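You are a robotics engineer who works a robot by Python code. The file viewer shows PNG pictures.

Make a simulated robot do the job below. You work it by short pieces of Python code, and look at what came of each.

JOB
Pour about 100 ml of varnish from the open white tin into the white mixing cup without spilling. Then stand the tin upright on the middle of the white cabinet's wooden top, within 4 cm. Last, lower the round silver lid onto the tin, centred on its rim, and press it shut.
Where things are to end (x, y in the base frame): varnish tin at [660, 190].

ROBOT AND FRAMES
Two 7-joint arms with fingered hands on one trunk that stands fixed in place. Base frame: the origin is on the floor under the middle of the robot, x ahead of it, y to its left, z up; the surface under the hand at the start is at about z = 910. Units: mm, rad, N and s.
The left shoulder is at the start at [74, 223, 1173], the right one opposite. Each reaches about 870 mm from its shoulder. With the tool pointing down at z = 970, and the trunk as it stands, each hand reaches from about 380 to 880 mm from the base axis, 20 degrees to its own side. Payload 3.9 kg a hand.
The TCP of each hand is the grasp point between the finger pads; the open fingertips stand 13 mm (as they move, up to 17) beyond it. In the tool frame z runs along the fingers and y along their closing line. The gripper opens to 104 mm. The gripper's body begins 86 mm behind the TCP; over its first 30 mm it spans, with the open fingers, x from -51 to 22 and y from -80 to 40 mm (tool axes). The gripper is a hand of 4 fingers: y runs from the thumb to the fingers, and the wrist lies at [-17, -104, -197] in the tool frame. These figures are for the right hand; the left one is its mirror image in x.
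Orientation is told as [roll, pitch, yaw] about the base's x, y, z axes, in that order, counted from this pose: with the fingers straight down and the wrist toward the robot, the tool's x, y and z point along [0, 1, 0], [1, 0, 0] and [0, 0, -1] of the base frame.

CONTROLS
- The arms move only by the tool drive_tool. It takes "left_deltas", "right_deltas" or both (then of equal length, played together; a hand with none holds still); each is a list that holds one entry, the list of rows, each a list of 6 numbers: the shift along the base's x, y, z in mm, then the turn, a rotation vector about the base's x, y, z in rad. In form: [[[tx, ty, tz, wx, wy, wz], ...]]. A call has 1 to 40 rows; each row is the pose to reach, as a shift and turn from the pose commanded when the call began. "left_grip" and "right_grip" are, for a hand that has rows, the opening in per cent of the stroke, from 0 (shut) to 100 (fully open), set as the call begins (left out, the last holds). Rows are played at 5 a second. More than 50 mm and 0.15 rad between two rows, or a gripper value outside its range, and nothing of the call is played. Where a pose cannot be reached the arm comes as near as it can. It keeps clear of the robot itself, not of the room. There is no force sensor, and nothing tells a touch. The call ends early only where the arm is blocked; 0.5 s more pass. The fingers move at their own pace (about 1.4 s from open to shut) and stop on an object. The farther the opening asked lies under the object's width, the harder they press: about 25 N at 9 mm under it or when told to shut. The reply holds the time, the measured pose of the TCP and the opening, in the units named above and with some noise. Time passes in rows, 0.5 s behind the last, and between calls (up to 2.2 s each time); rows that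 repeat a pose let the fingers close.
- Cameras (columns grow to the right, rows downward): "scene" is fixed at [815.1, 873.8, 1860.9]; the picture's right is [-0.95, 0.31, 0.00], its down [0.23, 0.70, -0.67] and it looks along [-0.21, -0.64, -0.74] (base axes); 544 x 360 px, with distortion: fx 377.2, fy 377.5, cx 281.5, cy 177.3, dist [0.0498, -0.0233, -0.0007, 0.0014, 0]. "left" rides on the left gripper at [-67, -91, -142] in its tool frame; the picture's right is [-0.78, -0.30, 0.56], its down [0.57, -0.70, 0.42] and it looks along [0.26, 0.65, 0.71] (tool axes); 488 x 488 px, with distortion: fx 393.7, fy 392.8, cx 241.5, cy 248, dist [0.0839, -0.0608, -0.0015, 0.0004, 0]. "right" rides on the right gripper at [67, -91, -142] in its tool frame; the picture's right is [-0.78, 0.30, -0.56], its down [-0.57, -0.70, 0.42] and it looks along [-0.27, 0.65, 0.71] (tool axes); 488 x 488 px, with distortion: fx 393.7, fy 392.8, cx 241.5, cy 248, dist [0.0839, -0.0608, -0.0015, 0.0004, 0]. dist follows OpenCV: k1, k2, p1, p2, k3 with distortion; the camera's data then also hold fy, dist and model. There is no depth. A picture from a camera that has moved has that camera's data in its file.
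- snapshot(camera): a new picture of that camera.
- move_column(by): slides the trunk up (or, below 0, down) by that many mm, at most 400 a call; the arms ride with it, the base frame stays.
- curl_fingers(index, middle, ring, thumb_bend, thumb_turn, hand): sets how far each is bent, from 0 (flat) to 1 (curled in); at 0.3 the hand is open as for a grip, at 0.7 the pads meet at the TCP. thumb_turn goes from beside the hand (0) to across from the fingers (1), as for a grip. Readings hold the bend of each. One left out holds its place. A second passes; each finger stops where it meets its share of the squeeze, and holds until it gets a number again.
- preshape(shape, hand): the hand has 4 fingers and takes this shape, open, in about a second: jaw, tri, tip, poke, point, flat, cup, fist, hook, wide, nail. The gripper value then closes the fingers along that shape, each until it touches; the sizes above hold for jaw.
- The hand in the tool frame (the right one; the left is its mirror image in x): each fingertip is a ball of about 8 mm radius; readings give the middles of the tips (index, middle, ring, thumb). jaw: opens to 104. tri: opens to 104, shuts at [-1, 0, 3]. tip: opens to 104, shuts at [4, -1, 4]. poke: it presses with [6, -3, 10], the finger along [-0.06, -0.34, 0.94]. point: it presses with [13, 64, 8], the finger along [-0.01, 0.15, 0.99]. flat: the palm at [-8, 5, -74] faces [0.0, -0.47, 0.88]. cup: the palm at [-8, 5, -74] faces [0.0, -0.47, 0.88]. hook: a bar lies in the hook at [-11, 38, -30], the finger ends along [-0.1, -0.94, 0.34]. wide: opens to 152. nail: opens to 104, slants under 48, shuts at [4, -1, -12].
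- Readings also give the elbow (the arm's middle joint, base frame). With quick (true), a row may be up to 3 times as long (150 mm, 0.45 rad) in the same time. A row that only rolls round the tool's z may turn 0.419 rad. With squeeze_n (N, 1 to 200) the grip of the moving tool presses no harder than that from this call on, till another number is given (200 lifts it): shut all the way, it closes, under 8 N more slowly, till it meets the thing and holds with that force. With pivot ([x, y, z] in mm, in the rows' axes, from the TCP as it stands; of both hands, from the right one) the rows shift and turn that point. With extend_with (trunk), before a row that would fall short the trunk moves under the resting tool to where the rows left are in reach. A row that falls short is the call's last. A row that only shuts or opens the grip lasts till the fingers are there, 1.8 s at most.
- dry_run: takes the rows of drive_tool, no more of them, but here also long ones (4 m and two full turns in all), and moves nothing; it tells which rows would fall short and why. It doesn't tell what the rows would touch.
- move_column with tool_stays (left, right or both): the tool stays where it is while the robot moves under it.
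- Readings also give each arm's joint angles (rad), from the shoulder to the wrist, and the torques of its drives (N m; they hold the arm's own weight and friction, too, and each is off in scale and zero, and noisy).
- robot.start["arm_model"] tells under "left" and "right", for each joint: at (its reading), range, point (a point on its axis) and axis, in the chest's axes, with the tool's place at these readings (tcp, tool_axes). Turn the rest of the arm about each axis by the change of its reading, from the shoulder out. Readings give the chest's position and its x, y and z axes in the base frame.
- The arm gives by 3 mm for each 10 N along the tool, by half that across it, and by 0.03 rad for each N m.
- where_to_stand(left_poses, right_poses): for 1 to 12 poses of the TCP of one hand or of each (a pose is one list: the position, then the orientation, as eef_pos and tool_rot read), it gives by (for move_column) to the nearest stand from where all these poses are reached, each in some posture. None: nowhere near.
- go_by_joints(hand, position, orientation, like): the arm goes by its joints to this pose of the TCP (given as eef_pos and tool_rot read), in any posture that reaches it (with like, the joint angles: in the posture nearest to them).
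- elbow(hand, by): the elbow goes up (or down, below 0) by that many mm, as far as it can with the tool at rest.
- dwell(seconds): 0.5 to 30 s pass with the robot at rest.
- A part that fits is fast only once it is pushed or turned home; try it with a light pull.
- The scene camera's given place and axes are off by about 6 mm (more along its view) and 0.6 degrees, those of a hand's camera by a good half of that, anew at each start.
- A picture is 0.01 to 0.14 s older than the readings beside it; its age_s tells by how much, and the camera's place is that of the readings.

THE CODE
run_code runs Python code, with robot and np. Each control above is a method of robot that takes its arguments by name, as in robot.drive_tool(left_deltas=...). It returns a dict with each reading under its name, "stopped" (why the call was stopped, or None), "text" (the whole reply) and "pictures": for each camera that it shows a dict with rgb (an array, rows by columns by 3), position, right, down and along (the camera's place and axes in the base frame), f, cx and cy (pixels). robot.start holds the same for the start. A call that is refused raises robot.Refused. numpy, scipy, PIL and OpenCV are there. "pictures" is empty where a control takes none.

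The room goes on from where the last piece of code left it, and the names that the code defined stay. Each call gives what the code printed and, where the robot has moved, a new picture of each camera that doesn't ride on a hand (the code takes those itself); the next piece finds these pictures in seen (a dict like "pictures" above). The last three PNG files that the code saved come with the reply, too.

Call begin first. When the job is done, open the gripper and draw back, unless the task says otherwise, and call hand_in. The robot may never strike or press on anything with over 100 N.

Request:
begin()

```text
The code runs in /workdir/runs/start0.
t: 0.0
left_eef_pos: [424.0, 353.0, 1306.3]
left_tool_rot: [0.001, -0.001, -0.001]
left_opening: 103.5
left_shape: jaw
left_bend: [0.3, 0.3, 0.3, 0.3, 0.98]
left_fingertips: [[-11.9, 58.7, 2.9], [10.5, 60.0, 3.5], [35.4, 60.5, 0.1], [-0.1, -60.5, 1.0]]
left_joint angles: [0.188, 1.805, 0.724, 2.018, 1.845, -1.716, 0.642]
left_joint torques: [5.57, 11.02, 4.44, -1.99, -1.51, 0.39, 0.19]
left_elbow: [93.8, 497.7, 1262.6]
right_eef_pos: [614.0, -24.5, 1235.3]
right_tool_rot: [0.0, 0.0, 0.001]
right_opening: 103.4
right_shape: jaw
right_bend: [0.3, 0.3, 0.3, 0.3, 0.98]
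right_fingertips: [[11.5, 58.1, 2.7], [-10.3, 60.6, 3.8], [-35.3, 59.6, -0.2], [-0.1, -59.7, 0.9]]
right_joint angles: [1.819, 0.836, -1.065, 1.278, -1.805, 1.58, -2.327]
right_joint torques: [17.36, 4.93, 9.66, -1.85, 0.22, -0.77, 0.13]
right_elbow: [339.5, -310.1, 1308.9]
trunk travel left (down, up): [-625.0, 315.0]
chest position: [-0.1, -0.2, 1172.8]
chest axes: [[1.0, 0.0004, -0.0002], [-0.0004, 1.0, -0.0001], [0.0002, 0.0001, 1.0]]
at 0 s; pictures: scene
```

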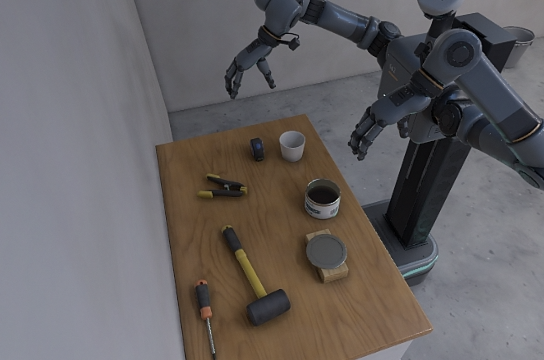

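```python
import json, cv2
from PIL import Image
print(robot.start.keys())
print(robot.start['arm_model'])
for k,v in robot.start['pictures']['scene'].items():
    if k!='rgb': print(k,v)
def save(p,name,scale=2,crop=None):
    im=p['rgb']
    if crop: im=im[crop[1]:crop[3],crop[0]:crop[2]]
    im=cv2.resize(np.ascontiguousarray(im),None,fx=scale,fy=scale,interpolation=cv2.INTER_CUBIC)
    Image.fromarray(im).save(name)
r=robot.snapshot(camera='left'); print(r['text']); L0=r['pictures']['left']
r=robot.snapshot(camera='right'); R0=r['pictures']['right']
S0=robot.start['pictures']['scene']
save(S0,'s.png',4,(140,100,440,360)); save(L0,'l.png');save(R0,'r.png')
print({k:v for k,v in L0.items() if k!='rgb'})
```

```text
dict_keys(['stopped', 'text', 't', 'left_eef_pos', 'left_tool_rot', 'left_opening', 'left_shape', 'left_bend', 'left_fingertips', 'left_joint angles', 'left_joint torques', 'left_elbow', 'right_eef_pos', 'right_tool_rot', 'right_opening', 'right_shape', 'right_bend', 'right_fingertips', 'right_joint angles', 'right_joint torques', 'right_elbow', 'trunk travel left (down, up)', 'chest position', 'chest axes', 'pictures', 'arm_model'])
{'left': {'at': [0.1885, 1.80467, 0.72518, 2.01743, 1.84429, -1.71548, 0.64228], 'range': [[-1.15192, 2.96706], [-0.40143, 2.56563], [-2.56563, 2.56563], [0.03491, 2.51327], [-2.86234, 2.86234], [-2.00713, 2.00713], [-3.00197, 3.00197]], 'point': [[69.8, 153.4, 0.1], [73.6, 222.8, 0.5], [74.7, 307.2, 20.7], [95.4, 498.3, 90.7], [163.1, 457.3, 171.4], [319.1, 369.1, 330.8], [352.2, 369.1, 286.9]], 'axis': [[0.0001, -0.9553, -0.2956], [0.9823, -0.0554, 0.1792], [-0.0123, -0.9724, -0.233], [0.7915, 0.1329, -0.5965], [-0.5457, 0.593, -0.592], [-0.4787, -0.8005, -0.3606], [-0.6019, 0.0002, 0.7986]], 'slides': [False, False, False, False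, False, False, False], 'tcp': [423.5, 352.3, 134.3], 'tool_axes': [[0.0005, 1.0, 0.0001], [1.0, -0.0005, 0.0001], [0.0001, 0.0001, -1.0]]}, 'right': {'at': [1.81951, 0.83636, -1.065, 1.27741, -1.80432, 1.5797, -2.32583], 'range': [[-1.15192, 2.96706], [-0.40143, 2.56563], [-2.56563, 2.56563], [0.03491, 2.51327], [-2.86234, 2.86234], [-2.00713, 2.00713], [-3.00197, 3.00197]], 'point': [[69.8, -153.7, 0.1], [89.7, -215.6, 24.5], [162.0, -252.6, 55.2], [340.0, -312.2, 136.5], [420.1, -252.6, 189.5], [509.7, -41.6, 259.8], [542.8, -41.5, 215.9]], 'axis': [[-0.0001, -0.9554, 0.2954], [0.2463, -0.2863, -0.9259], [0.833, -0.4257, 0.3532], [-0.4555, -0.1654, 0.8747], [0.5414, 0.7285, 0.4197], [-0.5821, 0.685, -0.4381], [0.6018, 0.0006, -0.7986]], 'slides': [False, False, False, False, False, False, False], 'tcp': [614.1, -24.7, 63.3], 'tool_axes': [[-0.0008, 1.0, 0.0002], [1.0, 0.0008, 0.0], [0.0, 0.0002, -1.0]]}}
position [ 815.1  873.8 1860.9]
right [-0.9498  0.3129  0.    ]
down [ 0.231   0.7012 -0.6745]
along [-0.2111 -0.6406 -0.7383]
f 377.2
cx 281.5
cy 177.3
fy 377.5
dist [ 0.0498 -0.0233 -0.0007  0.0014  0.    ]
model radial
age_s 0.045
taken
{'position': array([ 332.9,  284.8, 1448.1]), 'right': array([-0.2971, -0.7757, -0.5567]), 'down': array([-0.7012,  0.573 , -0.4243]), 'along': array([ 0.6481,  0.2643, -0.7143]), 'f': 393.7, 'cx': 241.5, 'cy': 248.0, 'fy': 392.8, 'dist': array([ 0.0839, -0.0608, -0.0015,  0.0004,  0.    ]), 'model': 'radial', 'age_s': 0.051}
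at 0 s; pictures: s.png, l.png, r.png
```

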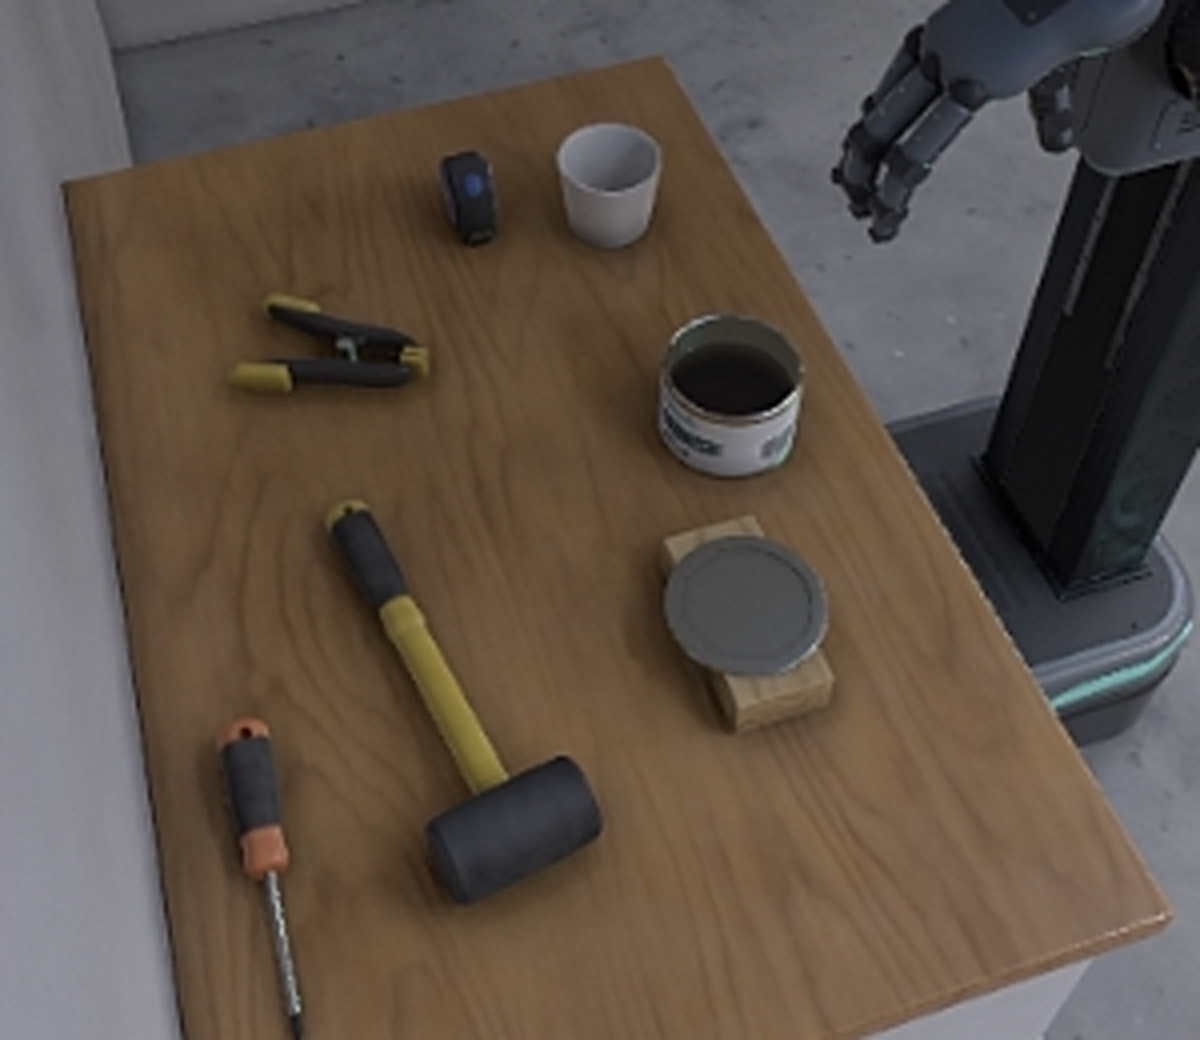

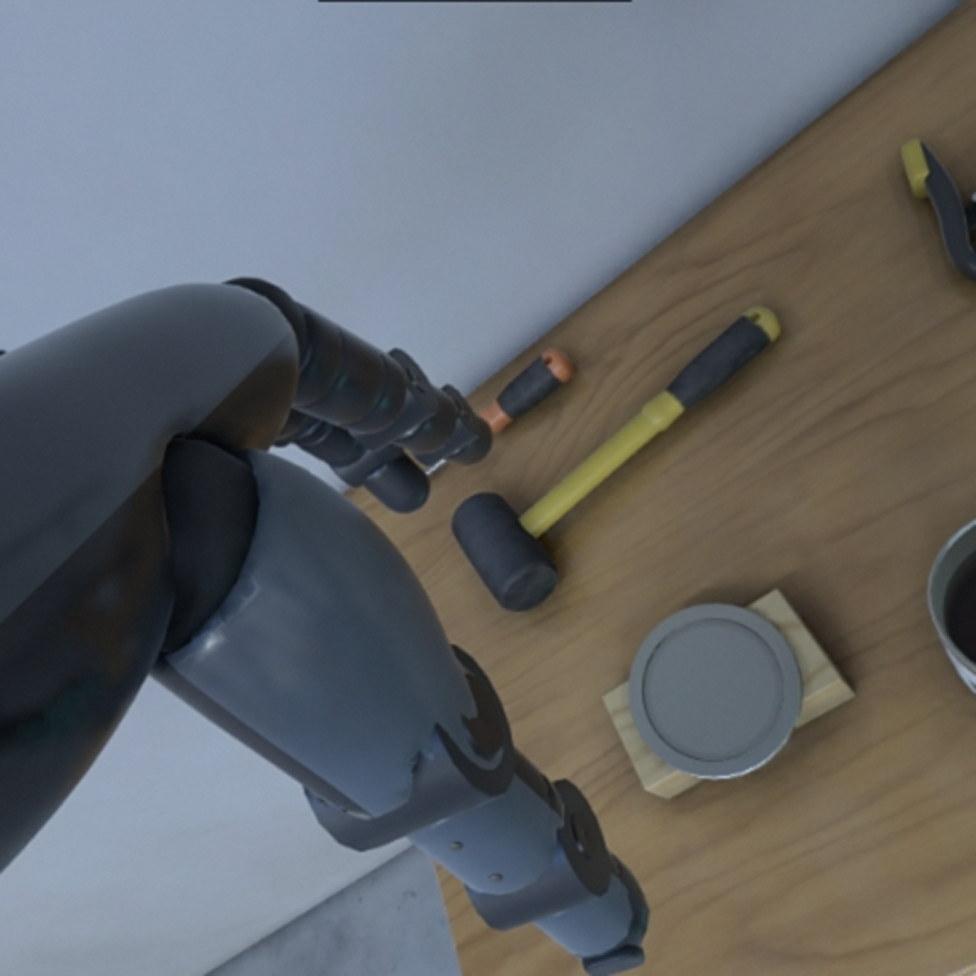

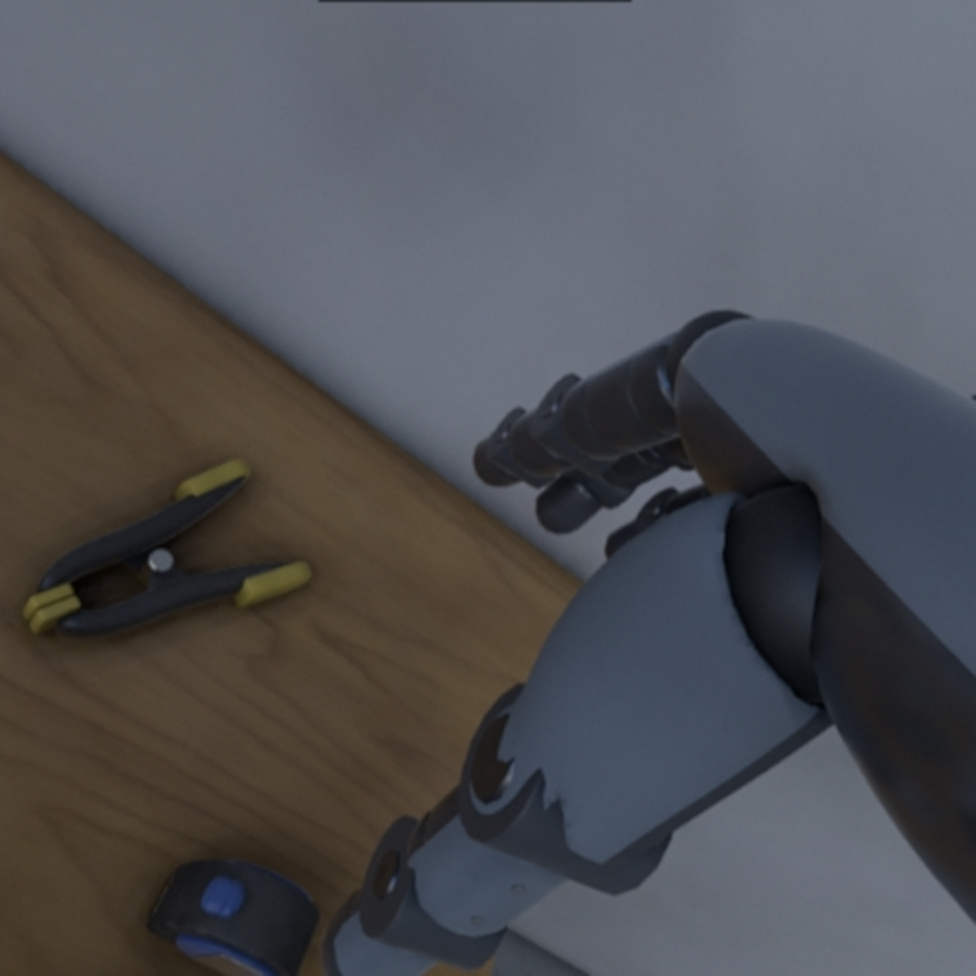

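```python
from scipy.spatial.transform import Rotation as Rot
from scipy.optimize import least_squares
np.set_printoptions(precision=2,suppress=True,linewidth=150)
def K_(p): return np.array([[p['f'],0,p['cx']],[0,p.get('fy',p['f']),p['cy']],[0,0,1.]])
def Rc(p):
    M=np.array([p['right'],p['down'],p['along']],float)
    U,_,V=np.linalg.svd(M); return U@V
def ray(p,uv):
    uv=np.array(uv,float).reshape(-1,1,2)
    n=cv2.undistortPoints(uv,K_(p),np.array(p['dist'],float)).reshape(-1,2)
    d=np.c_[n,np.ones(len(n))]@Rc(p)
    return d/np.linalg.norm(d,axis=1)[:,None]
def onz(p,uv,z):
    d=ray(p,uv); o=np.array(p['position'],float)
    return (o+d*((z-o[2])/d[:,2])[:,None]).squeeze()
def proj(p,X):
    X=np.array(X,float).reshape(-1,3)
    Xc=(X-np.array(p['position']))@Rc(p).T
    uv,_=cv2.projectPoints(Xc,np.zeros(3),np.zeros(3),K_(p),np.array(p['dist'],float))
    return uv.reshape(-1,2).squeeze()
def tri(obs):
    A=np.zeros((3,3));b=np.zeros(3)
    for p,uv in obs:
        d=ray(p,uv)[0];M=np.eye(3)-np.outer(d,d);A+=M;b+=M@np.array(p['position'])
    X=np.linalg.solve(A,b)
    return X,[np.linalg.norm(proj(p,X)-np.array(uv)) for p,uv in obs]
def s4(u,v,x0=140,y0=100,s=4): return ((u+.5)/s-.5+x0,(v+.5)/s-.5+y0)
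def h2(u,v): return ((u+.5)/2-.5,(v+.5)/2-.5)
print('corners',onz(S0,[s4(63,184),s4(663,57),s4(1171,912)],910))
print('cup bottom front',onz(S0,s4(610,248),910))
print('tin bottom front',onz(S0,s4(730,476),910))
print('lid',tri([(S0,s4(746,604)),(L0,h2(716,690))]))
print('screwdriver hole',tri([(S0,s4(247,733)),(L0,h2(552,358))]))
print('mallet hole',tri([(S0,s4(349,511)),(L0,h2(757,316))]))
print('clamp',tri([(S0,s4(346,344)),(R0,h2(161,560))]))
print('tape',tri([(S0,s4(473,184)),(R0,h2(222,896))]))
for z in (980,990,1000):
    print(z,'cup',onz(S0,[s4(558,160),s4(661,157),s4(609,124),s4(609,193)],z))
    print(z,'tin',onz(S0,[s4(660,370),s4(803,368),s4(731,313),s4(731,424)],z))
```

```text
corners [[ 934.86 -246.2   910.  ]
 [ 343.97 -249.31  910.  ]
 [ 346.34  644.75  910.  ]]
cup bottom front [483.88 -11.   910.  ]
tin bottom front [477.92 252.82 910.  ]
lid (array([526.95, 378.81, 949.7 ]), [np.float64(2.0892722591677106), np.float64(4.527919056122754)])
screwdriver hole (array([872.48, 360.28, 943.82]), [np.float64(2.674012712252373), np.float64(3.873124073862242)])
mallet hole (array([769.83, 207.51, 940.5 ]), [np.float64(2.110641361957502), np.float64(4.1868490626681565)])
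clamp (array([735.61,  47.19, 936.05]), [np.float64(0.9529739920335512), np.float64(2.972517847979513)])
tape (array([595.04, -63.02, 974.71]), [np.float64(0.8283564836322721), np.float64(3.668269532472364)])
980 cup [[515.62 -61.59 980.  ]
 [429.25 -37.14 980.  ]
 [457.78 -92.7  980.  ]
 [487.31  -8.26 980.  ]]
980 tin [[515.38 189.7  980.  ]
 [411.13 221.89 980.  ]
 [441.52 152.14 980.  ]
 [483.95 254.95 980.  ]]
990 cup [[519.02 -50.97 990.  ]
 [433.63 -26.8  990.  ]
 [461.84 -81.72 990.  ]
 [491.03   1.75 990.  ]]
990 tin [[518.78 197.46 990.  ]
 [415.72 229.29 990.  ]
 [445.76 160.33 990.  ]
 [487.71 261.97 990.  ]]
1000 cup [[ 522.42  -40.35 1000.  ]
 [ 438.01  -16.46 1000.  ]
 [ 465.89  -70.75 1000.  ]
 [ 494.75   11.77 1000.  ]]
1000 tin [[ 522.19  205.23 1000.  ]
 [ 420.31  236.69 1000.  ]
 [ 450.    168.52 1000.  ]
 [ 491.47  269.   1000.  ]]
at 0 s; pictures: none, as the robot has not moved
```

```python
RB=np.array([[0,1,0],[1,0,0],[0,0,-1.]]).T
def rpy2R(rpy): return Rot.from_euler('xyz',rpy).as_matrix()@RB
def R2rpy(R): return Rot.from_matrix(R@RB.T).as_euler('xyz')
def rv(v): return Rot.from_rotvec(v).as_matrix()
D=np.deg2rad
cmd={h:[np.array(robot.start[h+'_eef_pos'],float),rpy2R([0,0,0])] for h in ('left','right')}
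last=robot.start
def interp(p0,R0_,p1,R1,step=30,astep=0.1):
    w=Rot.from_matrix(R1@R0_.T).as_rotvec()
    n=int(max(1,np.ceil(np.linalg.norm(p1-p0)/step),np.ceil(np.linalg.norm(w)/astep)))
    return [(p0+(p1-p0)*k/n,rv(w*k/n)@R0_) for k in range(1,n+1)]
def rows_of(h,poses):
    p0,R0_=cmd[h]
    return [[float(x) for x in np.r_[p-p0,Rot.from_matrix(R@R0_.T).as_rotvec()]] for p,R in poses]
def status(r,h):
    print(h,'t',r['t'],'pos',np.array(r[h+'_eef_pos']),'rot',np.round(r[h+'_tool_rot'],3).tolist(),'open',r[h+'_opening'],'err',np.array(r[h+'_eef_pos'])-cmd[h][0],'rerr',np.round(Rot.from_matrix(rpy2R(r[h+'_tool_rot'])@cmd[h][1].T).as_rotvec(),3).tolist(),'stopped',r['stopped'])
def play(h,poses,grip=None,verbose=True,**kw):
    global last
    for i in range(0,len(poses),40):
        ch=poses[i:i+40]
        a={h+'_deltas':[rows_of(h,ch)]}
        if grip is not None and i==0: a[h+'_grip']=grip
        r=robot.drive_tool(**a,**kw); last=r
        cmd[h]=[ch[-1][0].copy(),ch[-1][1].copy()]
        if r['stopped']:
            print('STOPPED',r['text']); cmd[h]=[np.array(r[h+'_eef_pos'],float),rpy2R(r[h+'_tool_rot'])]
            raise RuntimeError('stopped')
    if verbose: status(r,h)
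    return r
def goto(h,p,R=None,step=30,astep=0.1,**kw):
    if R is None: R=cmd[h][1]
    return play(h,interp(cmd[h][0],cmd[h][1],np.array(p,float),R,step,astep),**kw)
def dry(h,poses):
    r=robot.dry_run(**{h+'_deltas':[rows_of(h,poses)]}); print(r['text']); return r
CAMP={'left':np.array([-67,-91,-142.]),'right':np.array([67,-91,-142.])}
CAMR={'left':Rc(L0)@rpy2R(robot.start['left_tool_rot']),'right':Rc(R0)@rpy2R(robot.start['right_tool_rot'])}
def lookpose(h,T,R,d,uv):
    v=np.array([(uv[0]-241.5)/393.7,(uv[1]-248)/392.8,1]);v/=np.linalg.norm(v)
    return np.array(T,float)-d*R@(CAMR[h].T@v)-R@CAMP[h]
views=[]
def snap(c,tag=''):
    p=robot.snapshot(camera=c)['pictures'][c]; p['cam']=c;p['tag']=tag
    if c!='scene':
        p['tcp']=np.array(last[c+'_eef_pos']);p['R']=rpy2R(last[c+'_tool_rot'])
    views.append(p); return p
for p,c in ((L0,'left'),(R0,'right'),(S0,'scene')):
    p['cam']=c;p['tag']='start';views.append(p)
R=rpy2R([0,0,0])
pl=lookpose('left',[480,215,970],R,330,(370,250)); pr=lookpose('right',[475,-45,970],R,330,(115,250))
print(pl,pr)
dry('left',[(pl,R)]); dry('right',[(pr,R)])
```

```text
[ 399.51  277.72 1109.91] [ 393.13 -106.32 1109.04]
left hand would fall short: row 1 (row 1: joint 4 at its end (1 is at the shoulder); short by 49.0 mm and 0.0 rad; another posture of the arm reaches the last pose; with extend_with the robot looks for a place from which the rows are in reach)
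left fingertips at the last pose, as now bent (base frame): [[458.0, 265.0, 1107.0], [459.0, 288.0, 1106.0], [459.0, 312.0, 1110.0], [339.0, 277.0, 1109.0]]
every row is in reach
right fingertips at the last pose, as now bent (base frame): [[452.0, -94.0, 1106.0], [453.0, -117.0, 1105.0], [452.0, -141.0, 1109.0], [333.0, -106.0, 1108.0]]
at 0 s; pictures: scene
```

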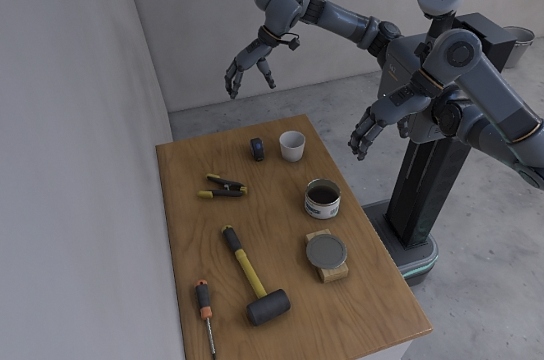

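```python
AM=robot.start['arm_model']
def fk(h,q,cz=1172.8,pts=False):
    m=AM[h];T=np.eye(4);P=[]
    for i in range(7):
        a=np.array(m['axis'][i]);a=a/np.linalg.norm(a);p=np.array(m['point'][i])
        P.append((T@np.r_[p,1])[:3]+[0,0,cz])
        Ri=rv(a*(q[i]-m['at'][i]));Ti=np.eye(4);Ti[:3,:3]=Ri;Ti[:3,3]=p-Ri@p
        T=T@Ti
    p=(T@np.r_[m['tcp'],1])[:3]+[0,0,cz];R=T[:3,:3]@np.array(m['tool_axes']).T
    return (p,R,np.array(P)) if pts else (p,R)
print(fk('left',robot.start['left_joint angles']))
r=robot.move_column(by=150); last=r; print(r['text'])
for h in cmd: cmd[h][0]=cmd[h][0]+[0,0,150]
dry('left',interp(*cmd['left'],pl,R)); dry('right',interp(*cmd['right'],pr,R))
```

```text
(array([ 423.45,  352.25, 1306.37]), array([[ 0.,  1., -0.],
       [ 1., -0.,  0.],
       [ 0., -0., -1.]]))
t: 2.4
left_eef_pos: [424.3, 352.7, 1455.3]
left_tool_rot: [0.001, -0.001, -0.001]
left_opening: 103.5
left_shape: jaw
left_bend: [0.3, 0.3, 0.3, 0.3, 0.98]
left_fingertips: [[-11.9, 58.7, 2.9], [10.5, 60.0, 3.5], [35.4, 60.5, 0.1], [-0.1, -60.5, 1.0]]
left_joint angles: [0.188, 1.805, 0.726, 2.016, 1.845, -1.716, 0.642]
left_joint torques: [5.88, 11.32, 4.47, -2.04, -1.35, 0.46, 0.12]
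left_elbow: [95.3, 499.9, 1410.8]
right_eef_pos: [614.7, -23.1, 1383.9]
right_tool_rot: [0.0, 0.002, 0.001]
right_opening: 103.4
right_shape: jaw
right_bend: [0.3, 0.3, 0.3, 0.3, 0.98]
right_fingertips: [[11.5, 58.1, 2.7], [-10.3, 60.6, 3.8], [-34.4, 59.8, -0.1], [-0.1, -59.7, 0.9]]
right_joint angles: [1.819, 0.836, -1.063, 1.278, -1.805, 1.58, -2.327]
right_joint torques: [17.72, 4.33, 9.77, -1.97, 0.27, -0.67, 0.08]
right_elbow: [340.0, -310.9, 1456.9]
trunk travel left (down, up): [-775.0, 165.0]
chest position: [0.9, 0.6, 1322.6]
chest axes: [[1.0, 0.0, -0.0005], [0.0, 1.0, -0.0001], [0.0005, 0.0001, 1.0]]
left hand would fall short: row 7, 8, 9, 10, 11, 12 (row 7: joint 1, 4 at its end (1 is at the shoulder); short by 21.0 mm and 0.0 rad; another posture of the arm reaches the last pose; with extend_with the robot looks for a place from which the rows are in reach)
left fingertips at the last pose, as now bent (base frame): [[458.0, 265.0, 1107.0], [459.0, 288.0, 1106.0], [459.0, 312.0, 1110.0], [339.0, 277.0, 1109.0]]
every row is in reach
right fingertips at the last pose, as now bent (base frame): [[452.0, -94.0, 1106.0], [453.0, -117.0, 1105.0], [453.0, -141.0, 1109.0], [333.0, -106.0, 1108.0]]
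at 2 s; pictures: scene
```

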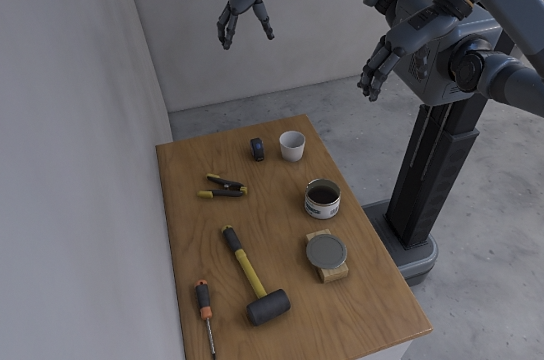

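```python
def ik(h,p,R,q0,cz,w=0.02):
    rg=np.array(AM[h]['range']);q0=np.clip(q0,rg[:,0]+.031,rg[:,1]-.031)
    def f(q):
        pp,RR=fk(h,q,cz)
        return np.r_[(pp-p)/100,Rot.from_matrix(RR@R.T).as_rotvec()*2,w*(q-q0)]
    s=least_squares(f,q0,bounds=(rg[:,0]+.03,rg[:,1]-.03))
    pp,RR=fk(h,s.x,cz)
    return s.x,np.linalg.norm(pp-p),np.linalg.norm(Rot.from_matrix(RR@R.T).as_rotvec())
for yaw,pitch in ((-40,0),(-60,0),(-80,0),(-40,10),(0,20)):
    R=rv([0,0,D(yaw)])@rv([0,D(pitch),0])@RB
    pl=lookpose('left',[475,215,970],R,330,(370,250)); print(yaw,pitch,pl)
    dry('left',interp(*cmd['left'],pl,R,40,0.12))
```

```text
-40 0 [ 453.66  314.78 1109.91]
every row is in reach
left fingertips at the last pose, as now bent (base frame): [[491.0, 267.0, 1107.0], [506.0, 284.0, 1106.0], [522.0, 302.0, 1110.0], [408.0, 353.0, 1109.0]]
-60 0 [ 489.07  316.06 1109.91]
every row is in reach
left fingertips at the last pose, as now bent (base frame): [[508.0, 258.0, 1107.0], [528.0, 269.0, 1106.0], [549.0, 281.0, 1110.0], [459.0, 367.0, 1109.0]]
-80 0 [ 522.79  305.15 1109.91]
every row is in reach
left fingertips at the last pose, as now bent (base frame): [[521.0, 244.0, 1107.0], [544.0, 247.0, 1106.0], [567.0, 252.0, 1110.0], [512.0, 364.0, 1109.0]]
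-40 10 [ 473.2   298.38 1121.76]
every row is in reach
left fingertips at the last pose, as now bent (base frame): [[509.0, 252.0, 1109.0], [525.0, 269.0, 1108.0], [541.0, 287.0, 1111.0], [428.0, 336.0, 1131.0]]
0 20 [ 447.22  277.72 1129.  ]
every row is in reach
left fingertips at the last pose, as now bent (base frame): [[501.0, 265.0, 1106.0], [502.0, 288.0, 1105.0], [503.0, 312.0, 1109.0], [390.0, 277.0, 1149.0]]
at 2 s; pictures: scene
```

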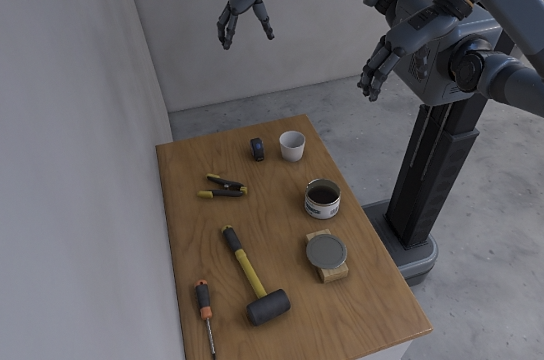

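```python
def ypr(yaw,pitch=0,roll=0): return rv([0,0,D(yaw)])@rv([0,D(pitch),0])@rv([D(roll),0,0])@RB
R=ypr(-40); pl=lookpose('left',[475,215,970],R,330,(370,250))
goto('left',pl,R)
goto('right',pr,ypr(0))
last=robot.dwell(seconds=0.5)
L1=snap('left','tin');R1=snap('right','cup')
save(L1,'l.png');save(R1,'r.png')
```

```text
left t 5.3 pos [ 454.6  314.  1107.9] rot [0.001, -0.004, -0.697] open 103.5 err [ 0.94 -0.78 -2.01] rerr [-0.002, -0.004, 0.001] stopped None
right t 8.3 pos [ 392.8 -106.9 1108.5] rot [0.002, -0.002, 0.001] open 103.6 err [-0.33 -0.58 -0.54] rerr [0.002, -0.002, 0.001] stopped None
at 9 s; pictures: scene, l.png, r.png
```

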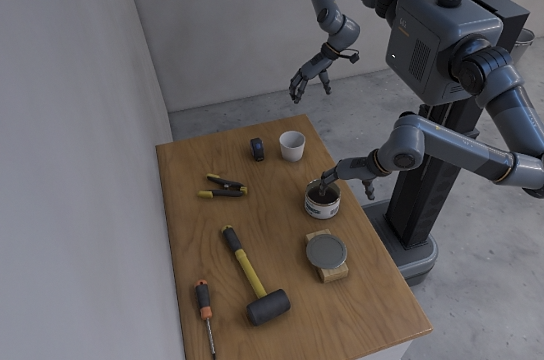

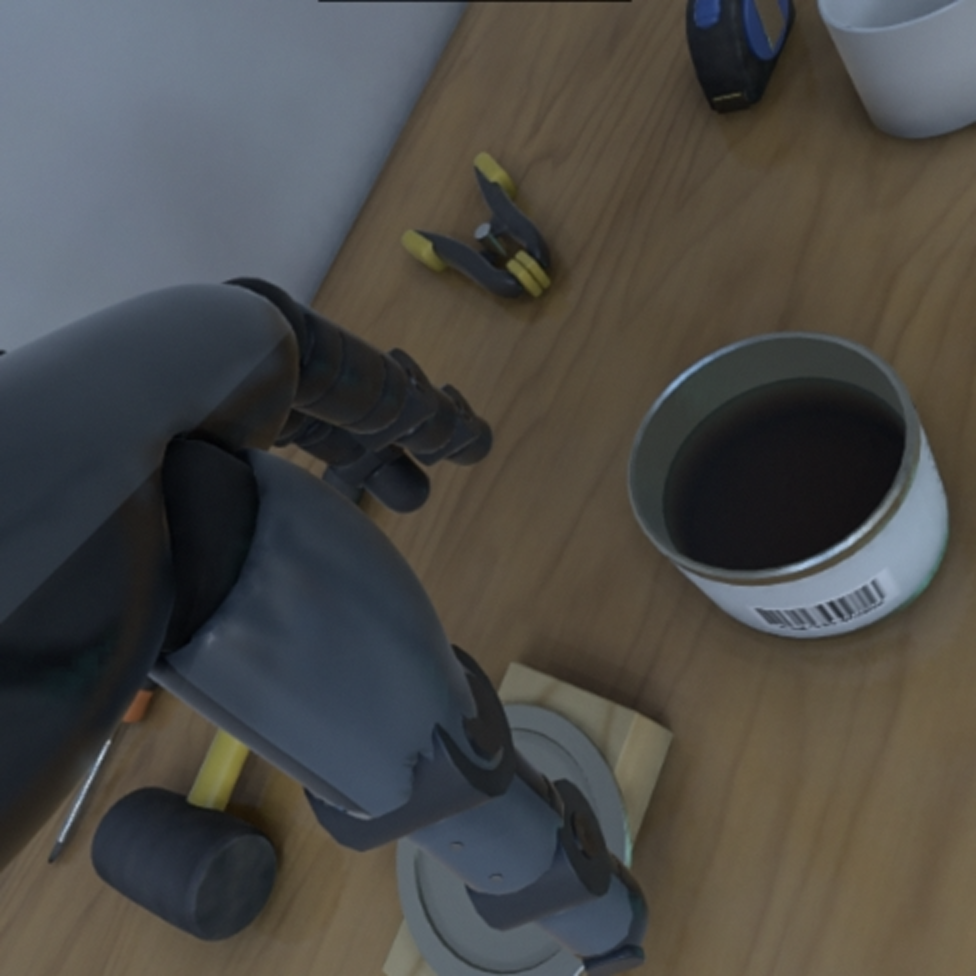

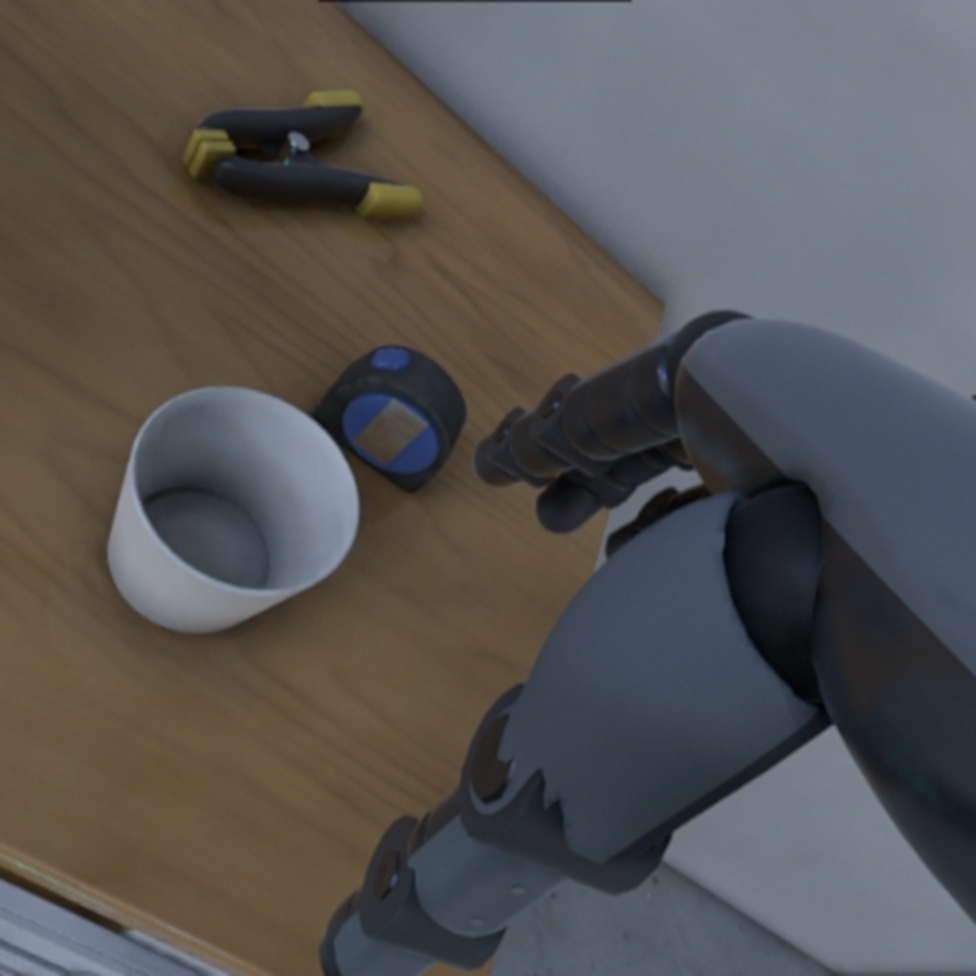

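```python
def try_goto(h,p,R,**kw):
    poses=interp(*cmd[h],np.array(p,float),R,40,0.12)
    t=robot.dry_run(**{h+'_deltas':[rows_of(h,poses)]})['text']
    if 'every row is in reach' not in t:
        print('NOT',h,p,t.split('\n')[0]); return False
    play(h,poses,**kw); return True
def lookat(h,T,R,d,uv,tag):
    global last
    p=lookpose(h,T,R,d,uv)
    assert p[2]>1060 and p[0]<790,p
    if try_goto(h,p,R):
        last=robot.dwell(seconds=0.5); return snap(h,tag)
def mosaic(ps,name,scale=1,cols=2):
    ps=[p for p in ps if p is not None]
    ims=[cv2.resize(p['rgb'] if isinstance(p,dict) else p,None,fx=scale,fy=scale,interpolation=cv2.INTER_CUBIC) for p in ps]
    while len(ims)%cols: ims.append(np.zeros_like(ims[0]))
    Image.fromarray(np.vstack([np.hstack(ims[i:i+cols]) for i in range(0,len(ims),cols)])).save(name)
a=[]
a.append(lookat('left',[475,215,970],ypr(-85,10),330,(350,230),'tin'))
a.append(lookat('left',[475,-45,970],ypr(-80,-10),400,(360,180),'cup'))
a.append(lookat('left',[527,379,950],ypr(-60,10),340,(360,260),'lid'))
a.append(lookat('left',[527,379,950],ypr(-10,0),340,(360,260),'lid'))
mosaic(a,'l.png',1.3)
```

```text
left t 10.8 pos [ 527.7  294.5 1113. ] rot [-0.006, 0.174, -1.487] open 103.5 err [ 0.11 -0.59 -0.01] rerr [-0.001, 0.006, -0.002] stopped None
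left t 12.6 pos [ 531.3  157.4 1101.7] rot [-0.001, -0.174, -1.392] open 103.5 err [-1.91 -2.42 -0.72] rerr [0.0, 0.001, 0.004] stopped None
left t 15.2 pos [ 542.4  450.9 1110.3] rot [0.004, 0.173, -1.048] open 103.5 err [-0.95 -2.58 -1.3 ] rerr [0.001, -0.004, -0.001] stopped None
left t 17.8 pos [ 453.6  443.  1099.3] rot [0.0, -0.001, -0.177] open 103.5 err [-0.06 -1.12 -0.07] rerr [-0.0, -0.001, -0.002] stopped None
at 18 s; pictures: scene, l.png
```

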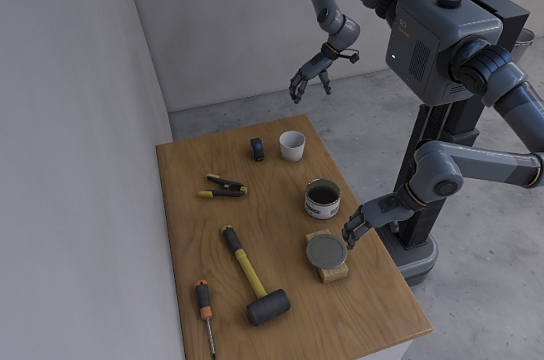

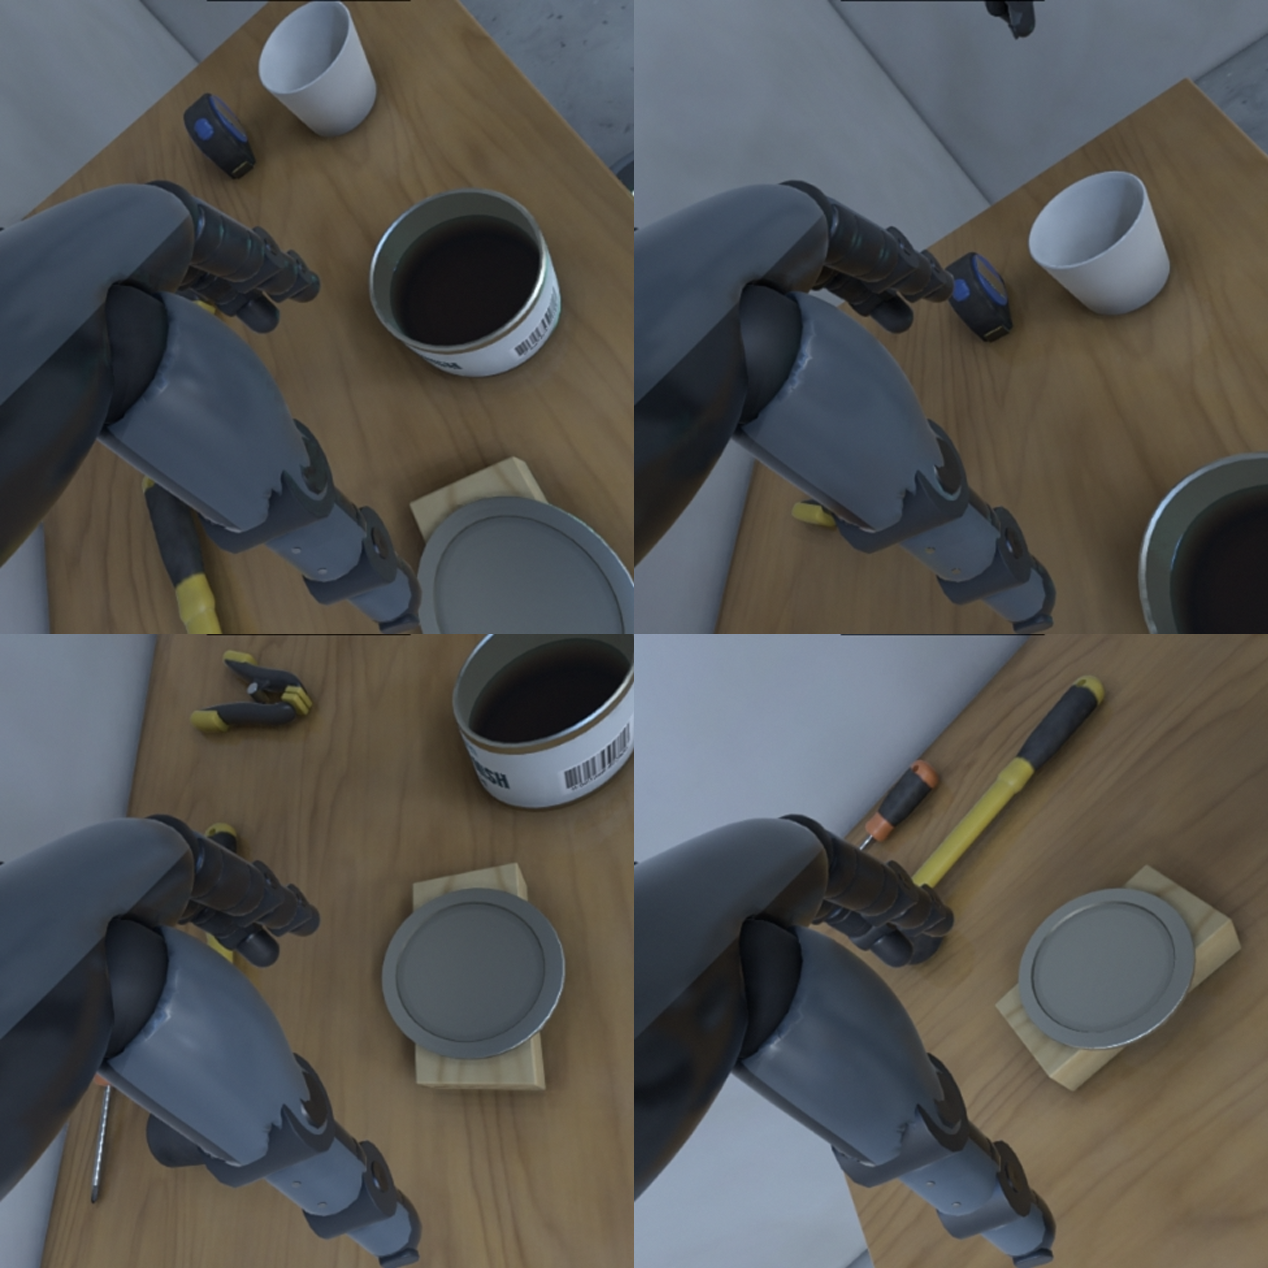

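```python
a=[]
a.append(lookat('right',[475,-45,970],ypr(45,10),330,(130,250),'cup'))
a.append(lookat('right',[475,215,970],ypr(75,-10),380,(130,200),'tin'))
a.append(lookat('right',[660,190,950],ypr(50,0),380,(130,230),'target'))
a.append(lookat('right',[475,215,970],ypr(100,10),350,(130,230),'tin'))
mosaic(a,'r.png',1.3)
```

```text
right t 20.2 pos [ 467.4 -124.4 1117.7] rot [-0.005, 0.179, 0.776] open 103.6 err [-0.11  1.44 -0.69] rerr [-0.007, -0.0, -0.009] stopped None
NOT right [ 504.51   31.01 1097.86] right hand would fall short: row 1, 2, 3, 4, 5, 6 (row 1: joint 7 at its end (1 is at the shoulder); short by 26.0 mm and 0.122 rad; another posture of the arm reaches the last pose; with extend_with the robot looks for a place from which the rows are in reach)
NOT right [ 624.42   53.9  1119.08] right hand would fall short: row 1, 2, 3, 4, 5, 6 (row 1: joint 7 at its end (1 is at the shoulder); short by 37.0 mm and 0.035 rad; another posture of the arm reaches the last pose; with extend_with the robot looks for a place from which the rows are in reach)
NOT right [ 549.27  143.67 1131.41] right hand would fall short: row 1, 2, 3, 4, 5, 6, 7, 8 (row 1: joint 7 at its end (1 is at the shoulder); short by 34.0 mm and 0.122 rad; another posture of the arm reaches the last pose; with extend_with the robot looks for a place from which the rows are in reach)
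at 21 s; pictures: scene, r.png
```

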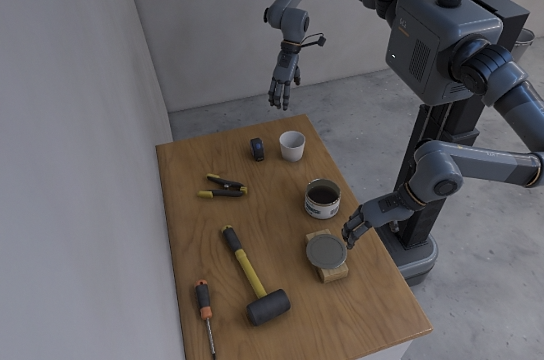

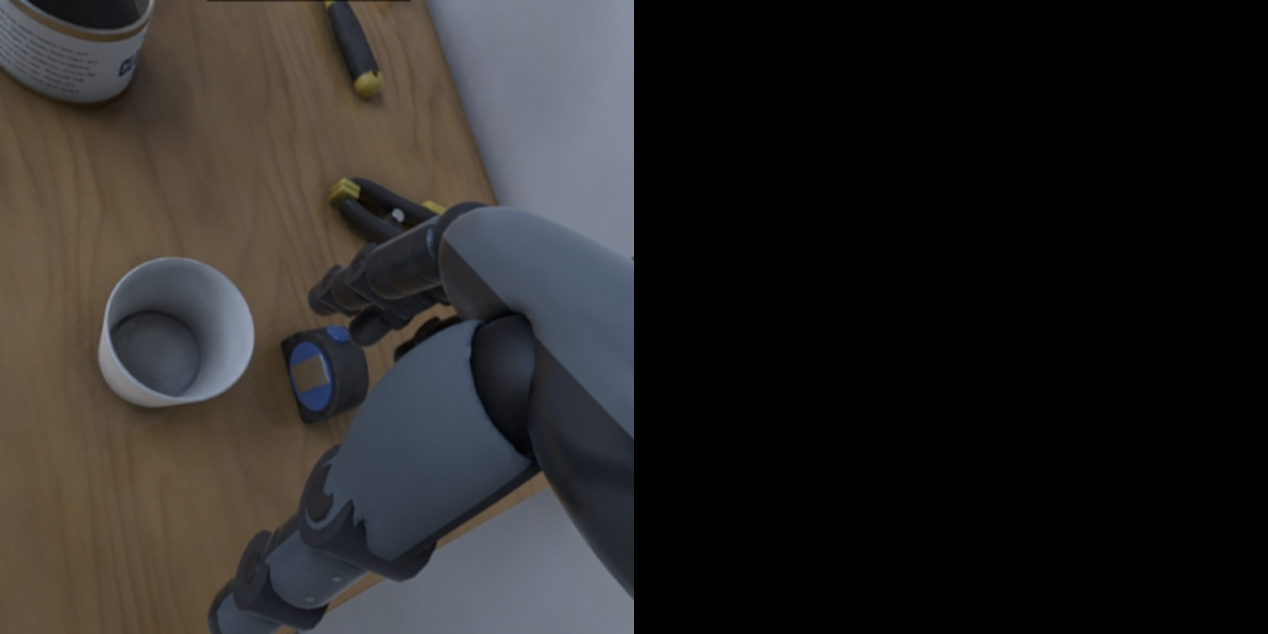

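```python
print(last['right_joint angles'],last['left_joint angles'],last['chest position'],last['right_elbow'],last['left_elbow'])
try_goto('right',[520,-200,1280],ypr(20,0))
print(last['right_joint angles'],last['right_elbow'])
q=np.array(last['right_joint angles']);cz=last['chest position'][2]
q2=q.copy();q2[4]+=np.pi;q2[5]*=-1;q2[6]+=np.pi
print(q2,fk('right',q2,cz))
print(ik('right',cmd['right'][0],cmd['right'][1],q2,cz))
```

```text
[1.164, 1.386, -1.119, 2.021, -1.58, 1.031, -3.005] [-0.449, 1.162, 0.466, 2.208, 1.213, -1.14, 0.134] [0.3, 0.8, 1321.6] [239.0, -464.3, 1360.0] [10.7, 490.4, 1228.3]
right t 22.2 pos [ 521.3 -198.4 1281.4] rot [0.003, 0.001, 0.349] open 103.6 err [1.3 1.6 1.4] rerr [0.002, 0.002, -0.0] stopped None
[1.255, 1.609, -0.871, 1.918, -1.463, 1.176, -2.801] [188.1, -485.3, 1405.8]
[ 1.25  1.61 -0.87  1.92  1.68 -1.18  0.34] (array([ 591.68, -297.67, 1305.92]), array([[-0.34,  0.94,  0.  ],
       [ 0.94,  0.34,  0.  ],
       [ 0.  ,  0.  , -1.  ]]))
(array([ 1.24,  1.66, -0.86,  2.3 ,  1.56, -1.15,  0.72]), np.float64(0.010136185351333296), np.float64(9.31877382822422e-05))
at 22 s; pictures: scene
```

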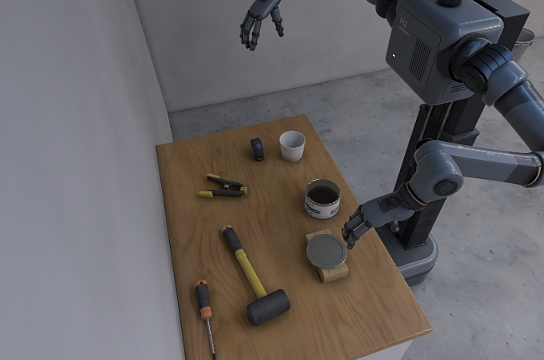

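```python
def gbj(h,p,R,like=None):
    global last
    kw={} if like is None else {'like':[float(x) for x in like]}
    r=robot.go_by_joints(hand=h,position=[float(x) for x in p],orientation=[float(x) for x in R2rpy(R)],**kw); last=r
    cmd[h]=[np.array(p,float),R.copy()]; status(r,h); print(r[h+'_joint angles'],r[h+'_elbow'])
    return r
try:
    gbj('right',[560,-230,1290],ypr(20),like=[1.24,1.6,-0.86,2.1,1.6,-1.15,0.55])
except robot.Refused as e: print(e)
```

```text
right t 27.4 pos [ 560.7 -230.2 1289.1] rot [-0.002, -0.002, 0.351] open 103.6 err [ 0.7 -0.2 -0.9] rerr [-0.001, -0.003, 0.002] stopped None
[1.222, 1.59, -0.829, 2.128, 1.571, -1.182, 0.574] [190.4, -482.3, 1400.2]
at 27 s; pictures: scene
```

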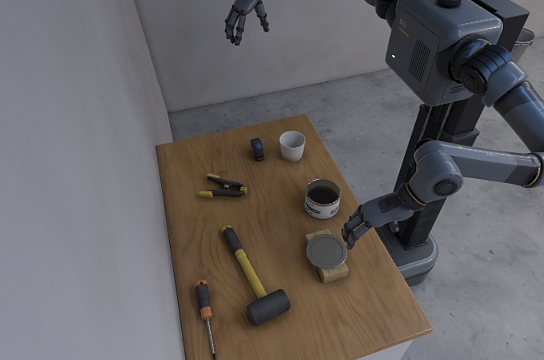

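```python
a=[]
a.append(lookat('right',[475,-45,970],ypr(85,10),330,(130,250),'cup'))
a.append(lookat('right',[475,215,970],ypr(75,-10),380,(130,200),'tin'))
a.append(lookat('right',[660,190,950],ypr(50,0),380,(130,230),'target'))
a.append(lookat('right',[475,215,970],ypr(100,10),350,(130,230),'tin'))
mosaic(a,'r.png',1.3)
```

```text
right t 29.9 pos [ 521.9 -110.4 1119.1] rot [0.0, 0.172, 1.482] open 103.6 err [0.68 1.34 0.71] rerr [0.003, -0.0, -0.002] stopped None
right t 31.7 pos [ 505.8   33.1 1099.5] rot [0.0, -0.171, 1.31] open 103.7 err [1.29 2.09 1.64] rerr [-0.003, 0.001, 0.001] stopped None
right t 33.6 pos [ 623.5   54.7 1119.9] rot [0.001, 0.0, 0.873] open 103.7 err [-0.92  0.8   0.82] rerr [0.001, 0.001, 0.0] stopped None
right t 36.3 pos [ 549.   144.7 1132.2] rot [0.004, 0.171, 1.747] open 103.7 err [-0.27  1.03  0.79] rerr [0.003, 0.004, 0.001] stopped None
at 37 s; pictures: scene, r.png
```

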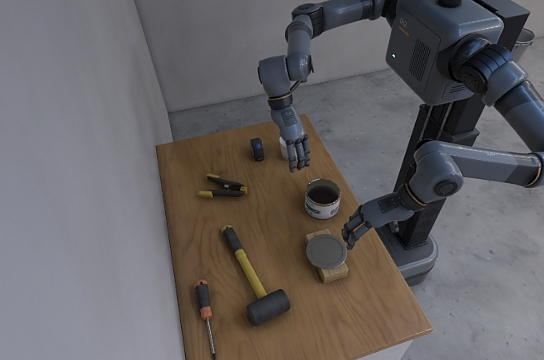

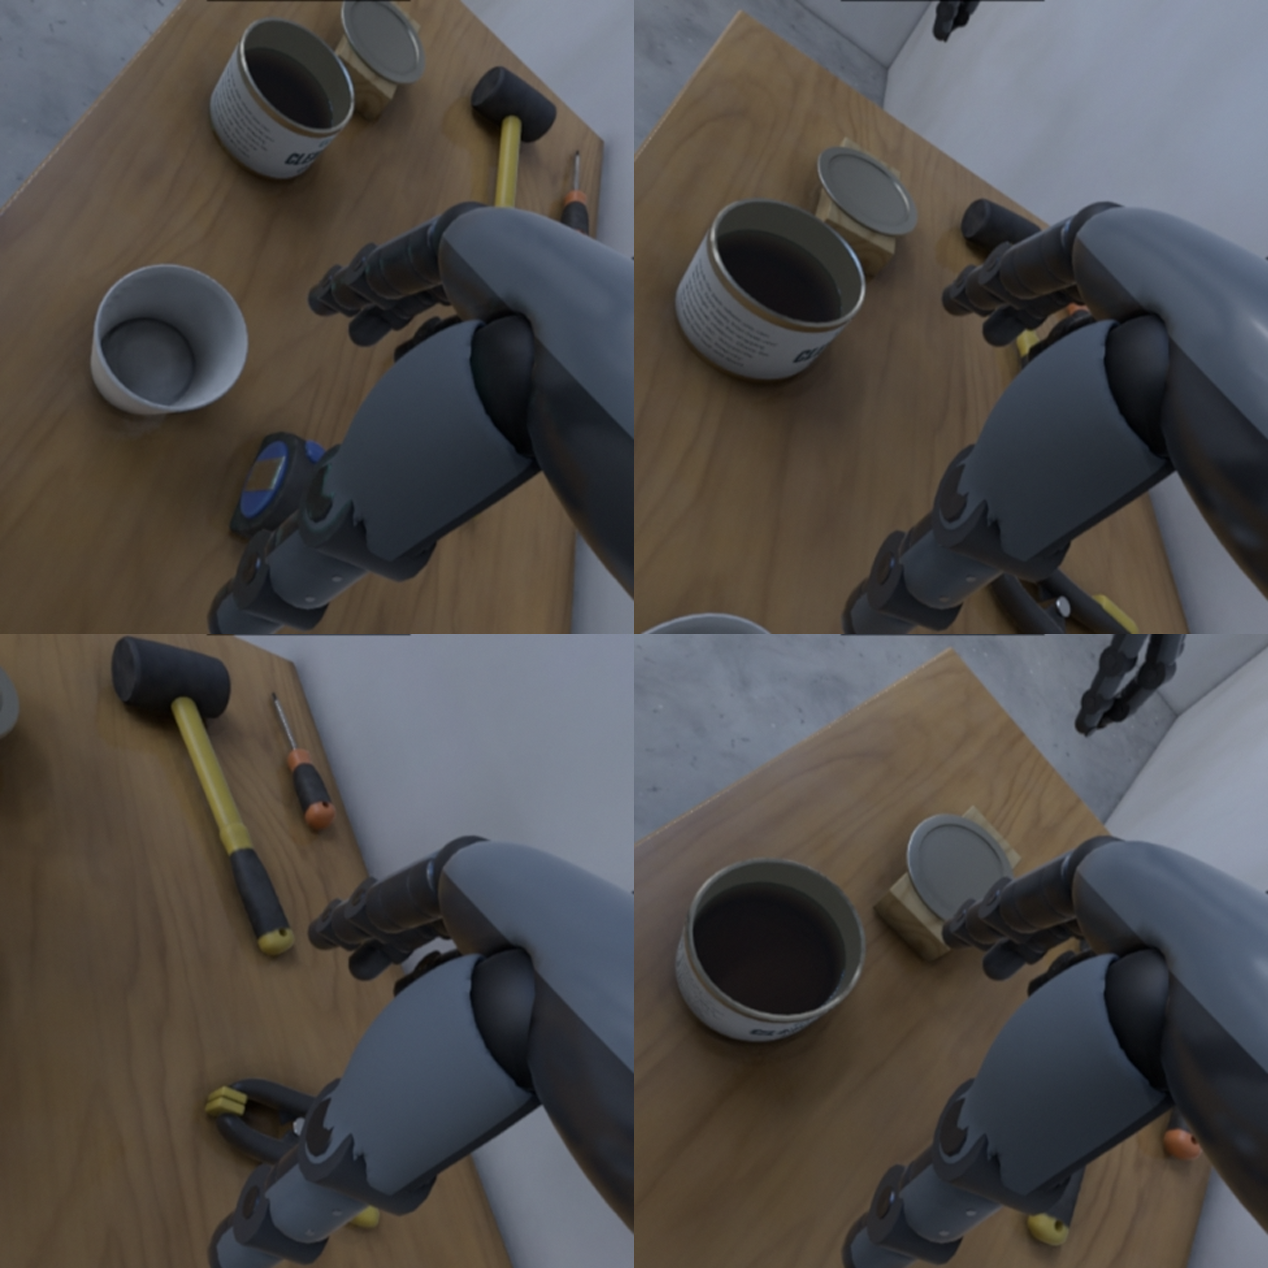

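```python
import scipy.ndimage as ndi
X0,X1,Y0,Y1=340,950,-260,660
gx,gy=np.meshgrid(np.arange(X0,X1,1.),np.arange(Y0,Y1,1.))
def ortho(p,z=910):
    P=np.c_[gx.ravel(),gy.ravel(),np.full(gx.size,z)]
    Xc=(P-p['position'])@Rc(p).T
    x=Xc[:,0]/Xc[:,2];y=Xc[:,1]/Xc[:,2];r2=x*x+y*y;k1,k2,p1,p2,_=p['dist']
    g=1+k1*r2+k2*r2*r2
    u=p['f']*(x*g+2*p1*x*y+p2*(r2+2*x*x))+p['cx'];v=p['fy']*(y*g+p1*(r2+2*y*y)+2*p2*x*y)+p['cy']
    H,W=p['rgb'].shape[:2]
    ok=(Xc[:,2]>0)&(r2<1)&(u>3)&(u<W-4)&(v>3)&(v<H-4)
    im=cv2.remap(p['rgb'],u.reshape(gx.shape).astype('f4'),v.reshape(gx.shape).astype('f4'),cv2.INTER_CUBIC)
    f=cv2.GaussianBlur(im.astype('f4'),(0,0),1.)
    wood=ok.reshape(gx.shape)&(f[...,0]>f[...,2]*1.25)&(f[...,0]>f[...,1]*1.13)&(f[...,0]<f[...,1]*1.6)&(f[...,0]>45)
    wood=ndi.binary_erosion(wood,iterations=4)
    g=np.log(im.astype('f4').mean(2)+5);w=wood.astype('f4')
    def nb(s): return cv2.GaussianBlur(g*w,(0,0),s)/(cv2.GaussianBlur(w,(0,0),s)+1e-6)
    hp=(nb(1.2)-nb(6))*w
    return im,wood,hp
O=[ortho(p) for p in views]
print([(i,p['cam'],p['tag']) for i,p in enumerate(views)])
mosaic([np.clip(128+o[2]*1500,0,255).astype('u1') for o in O],'o.png',0.5,5)
```

```text
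[(0, 'left', 'start'), (1, 'right', 'start'), (2, 'scene', 'start'), (3, 'left', 'tin'), (4, 'right', 'cup'), (5, 'left', 'tin'), (6, 'left', 'cup'), (7, 'left', 'lid'), (8, 'left', 'lid'), (9, 'right', 'cup'), (10, 'right', 'cup'), (11, 'right', 'tin'), (12, 'right', 'target'), (13, 'right', 'tin')]
at 37 s; pictures: o.png
```

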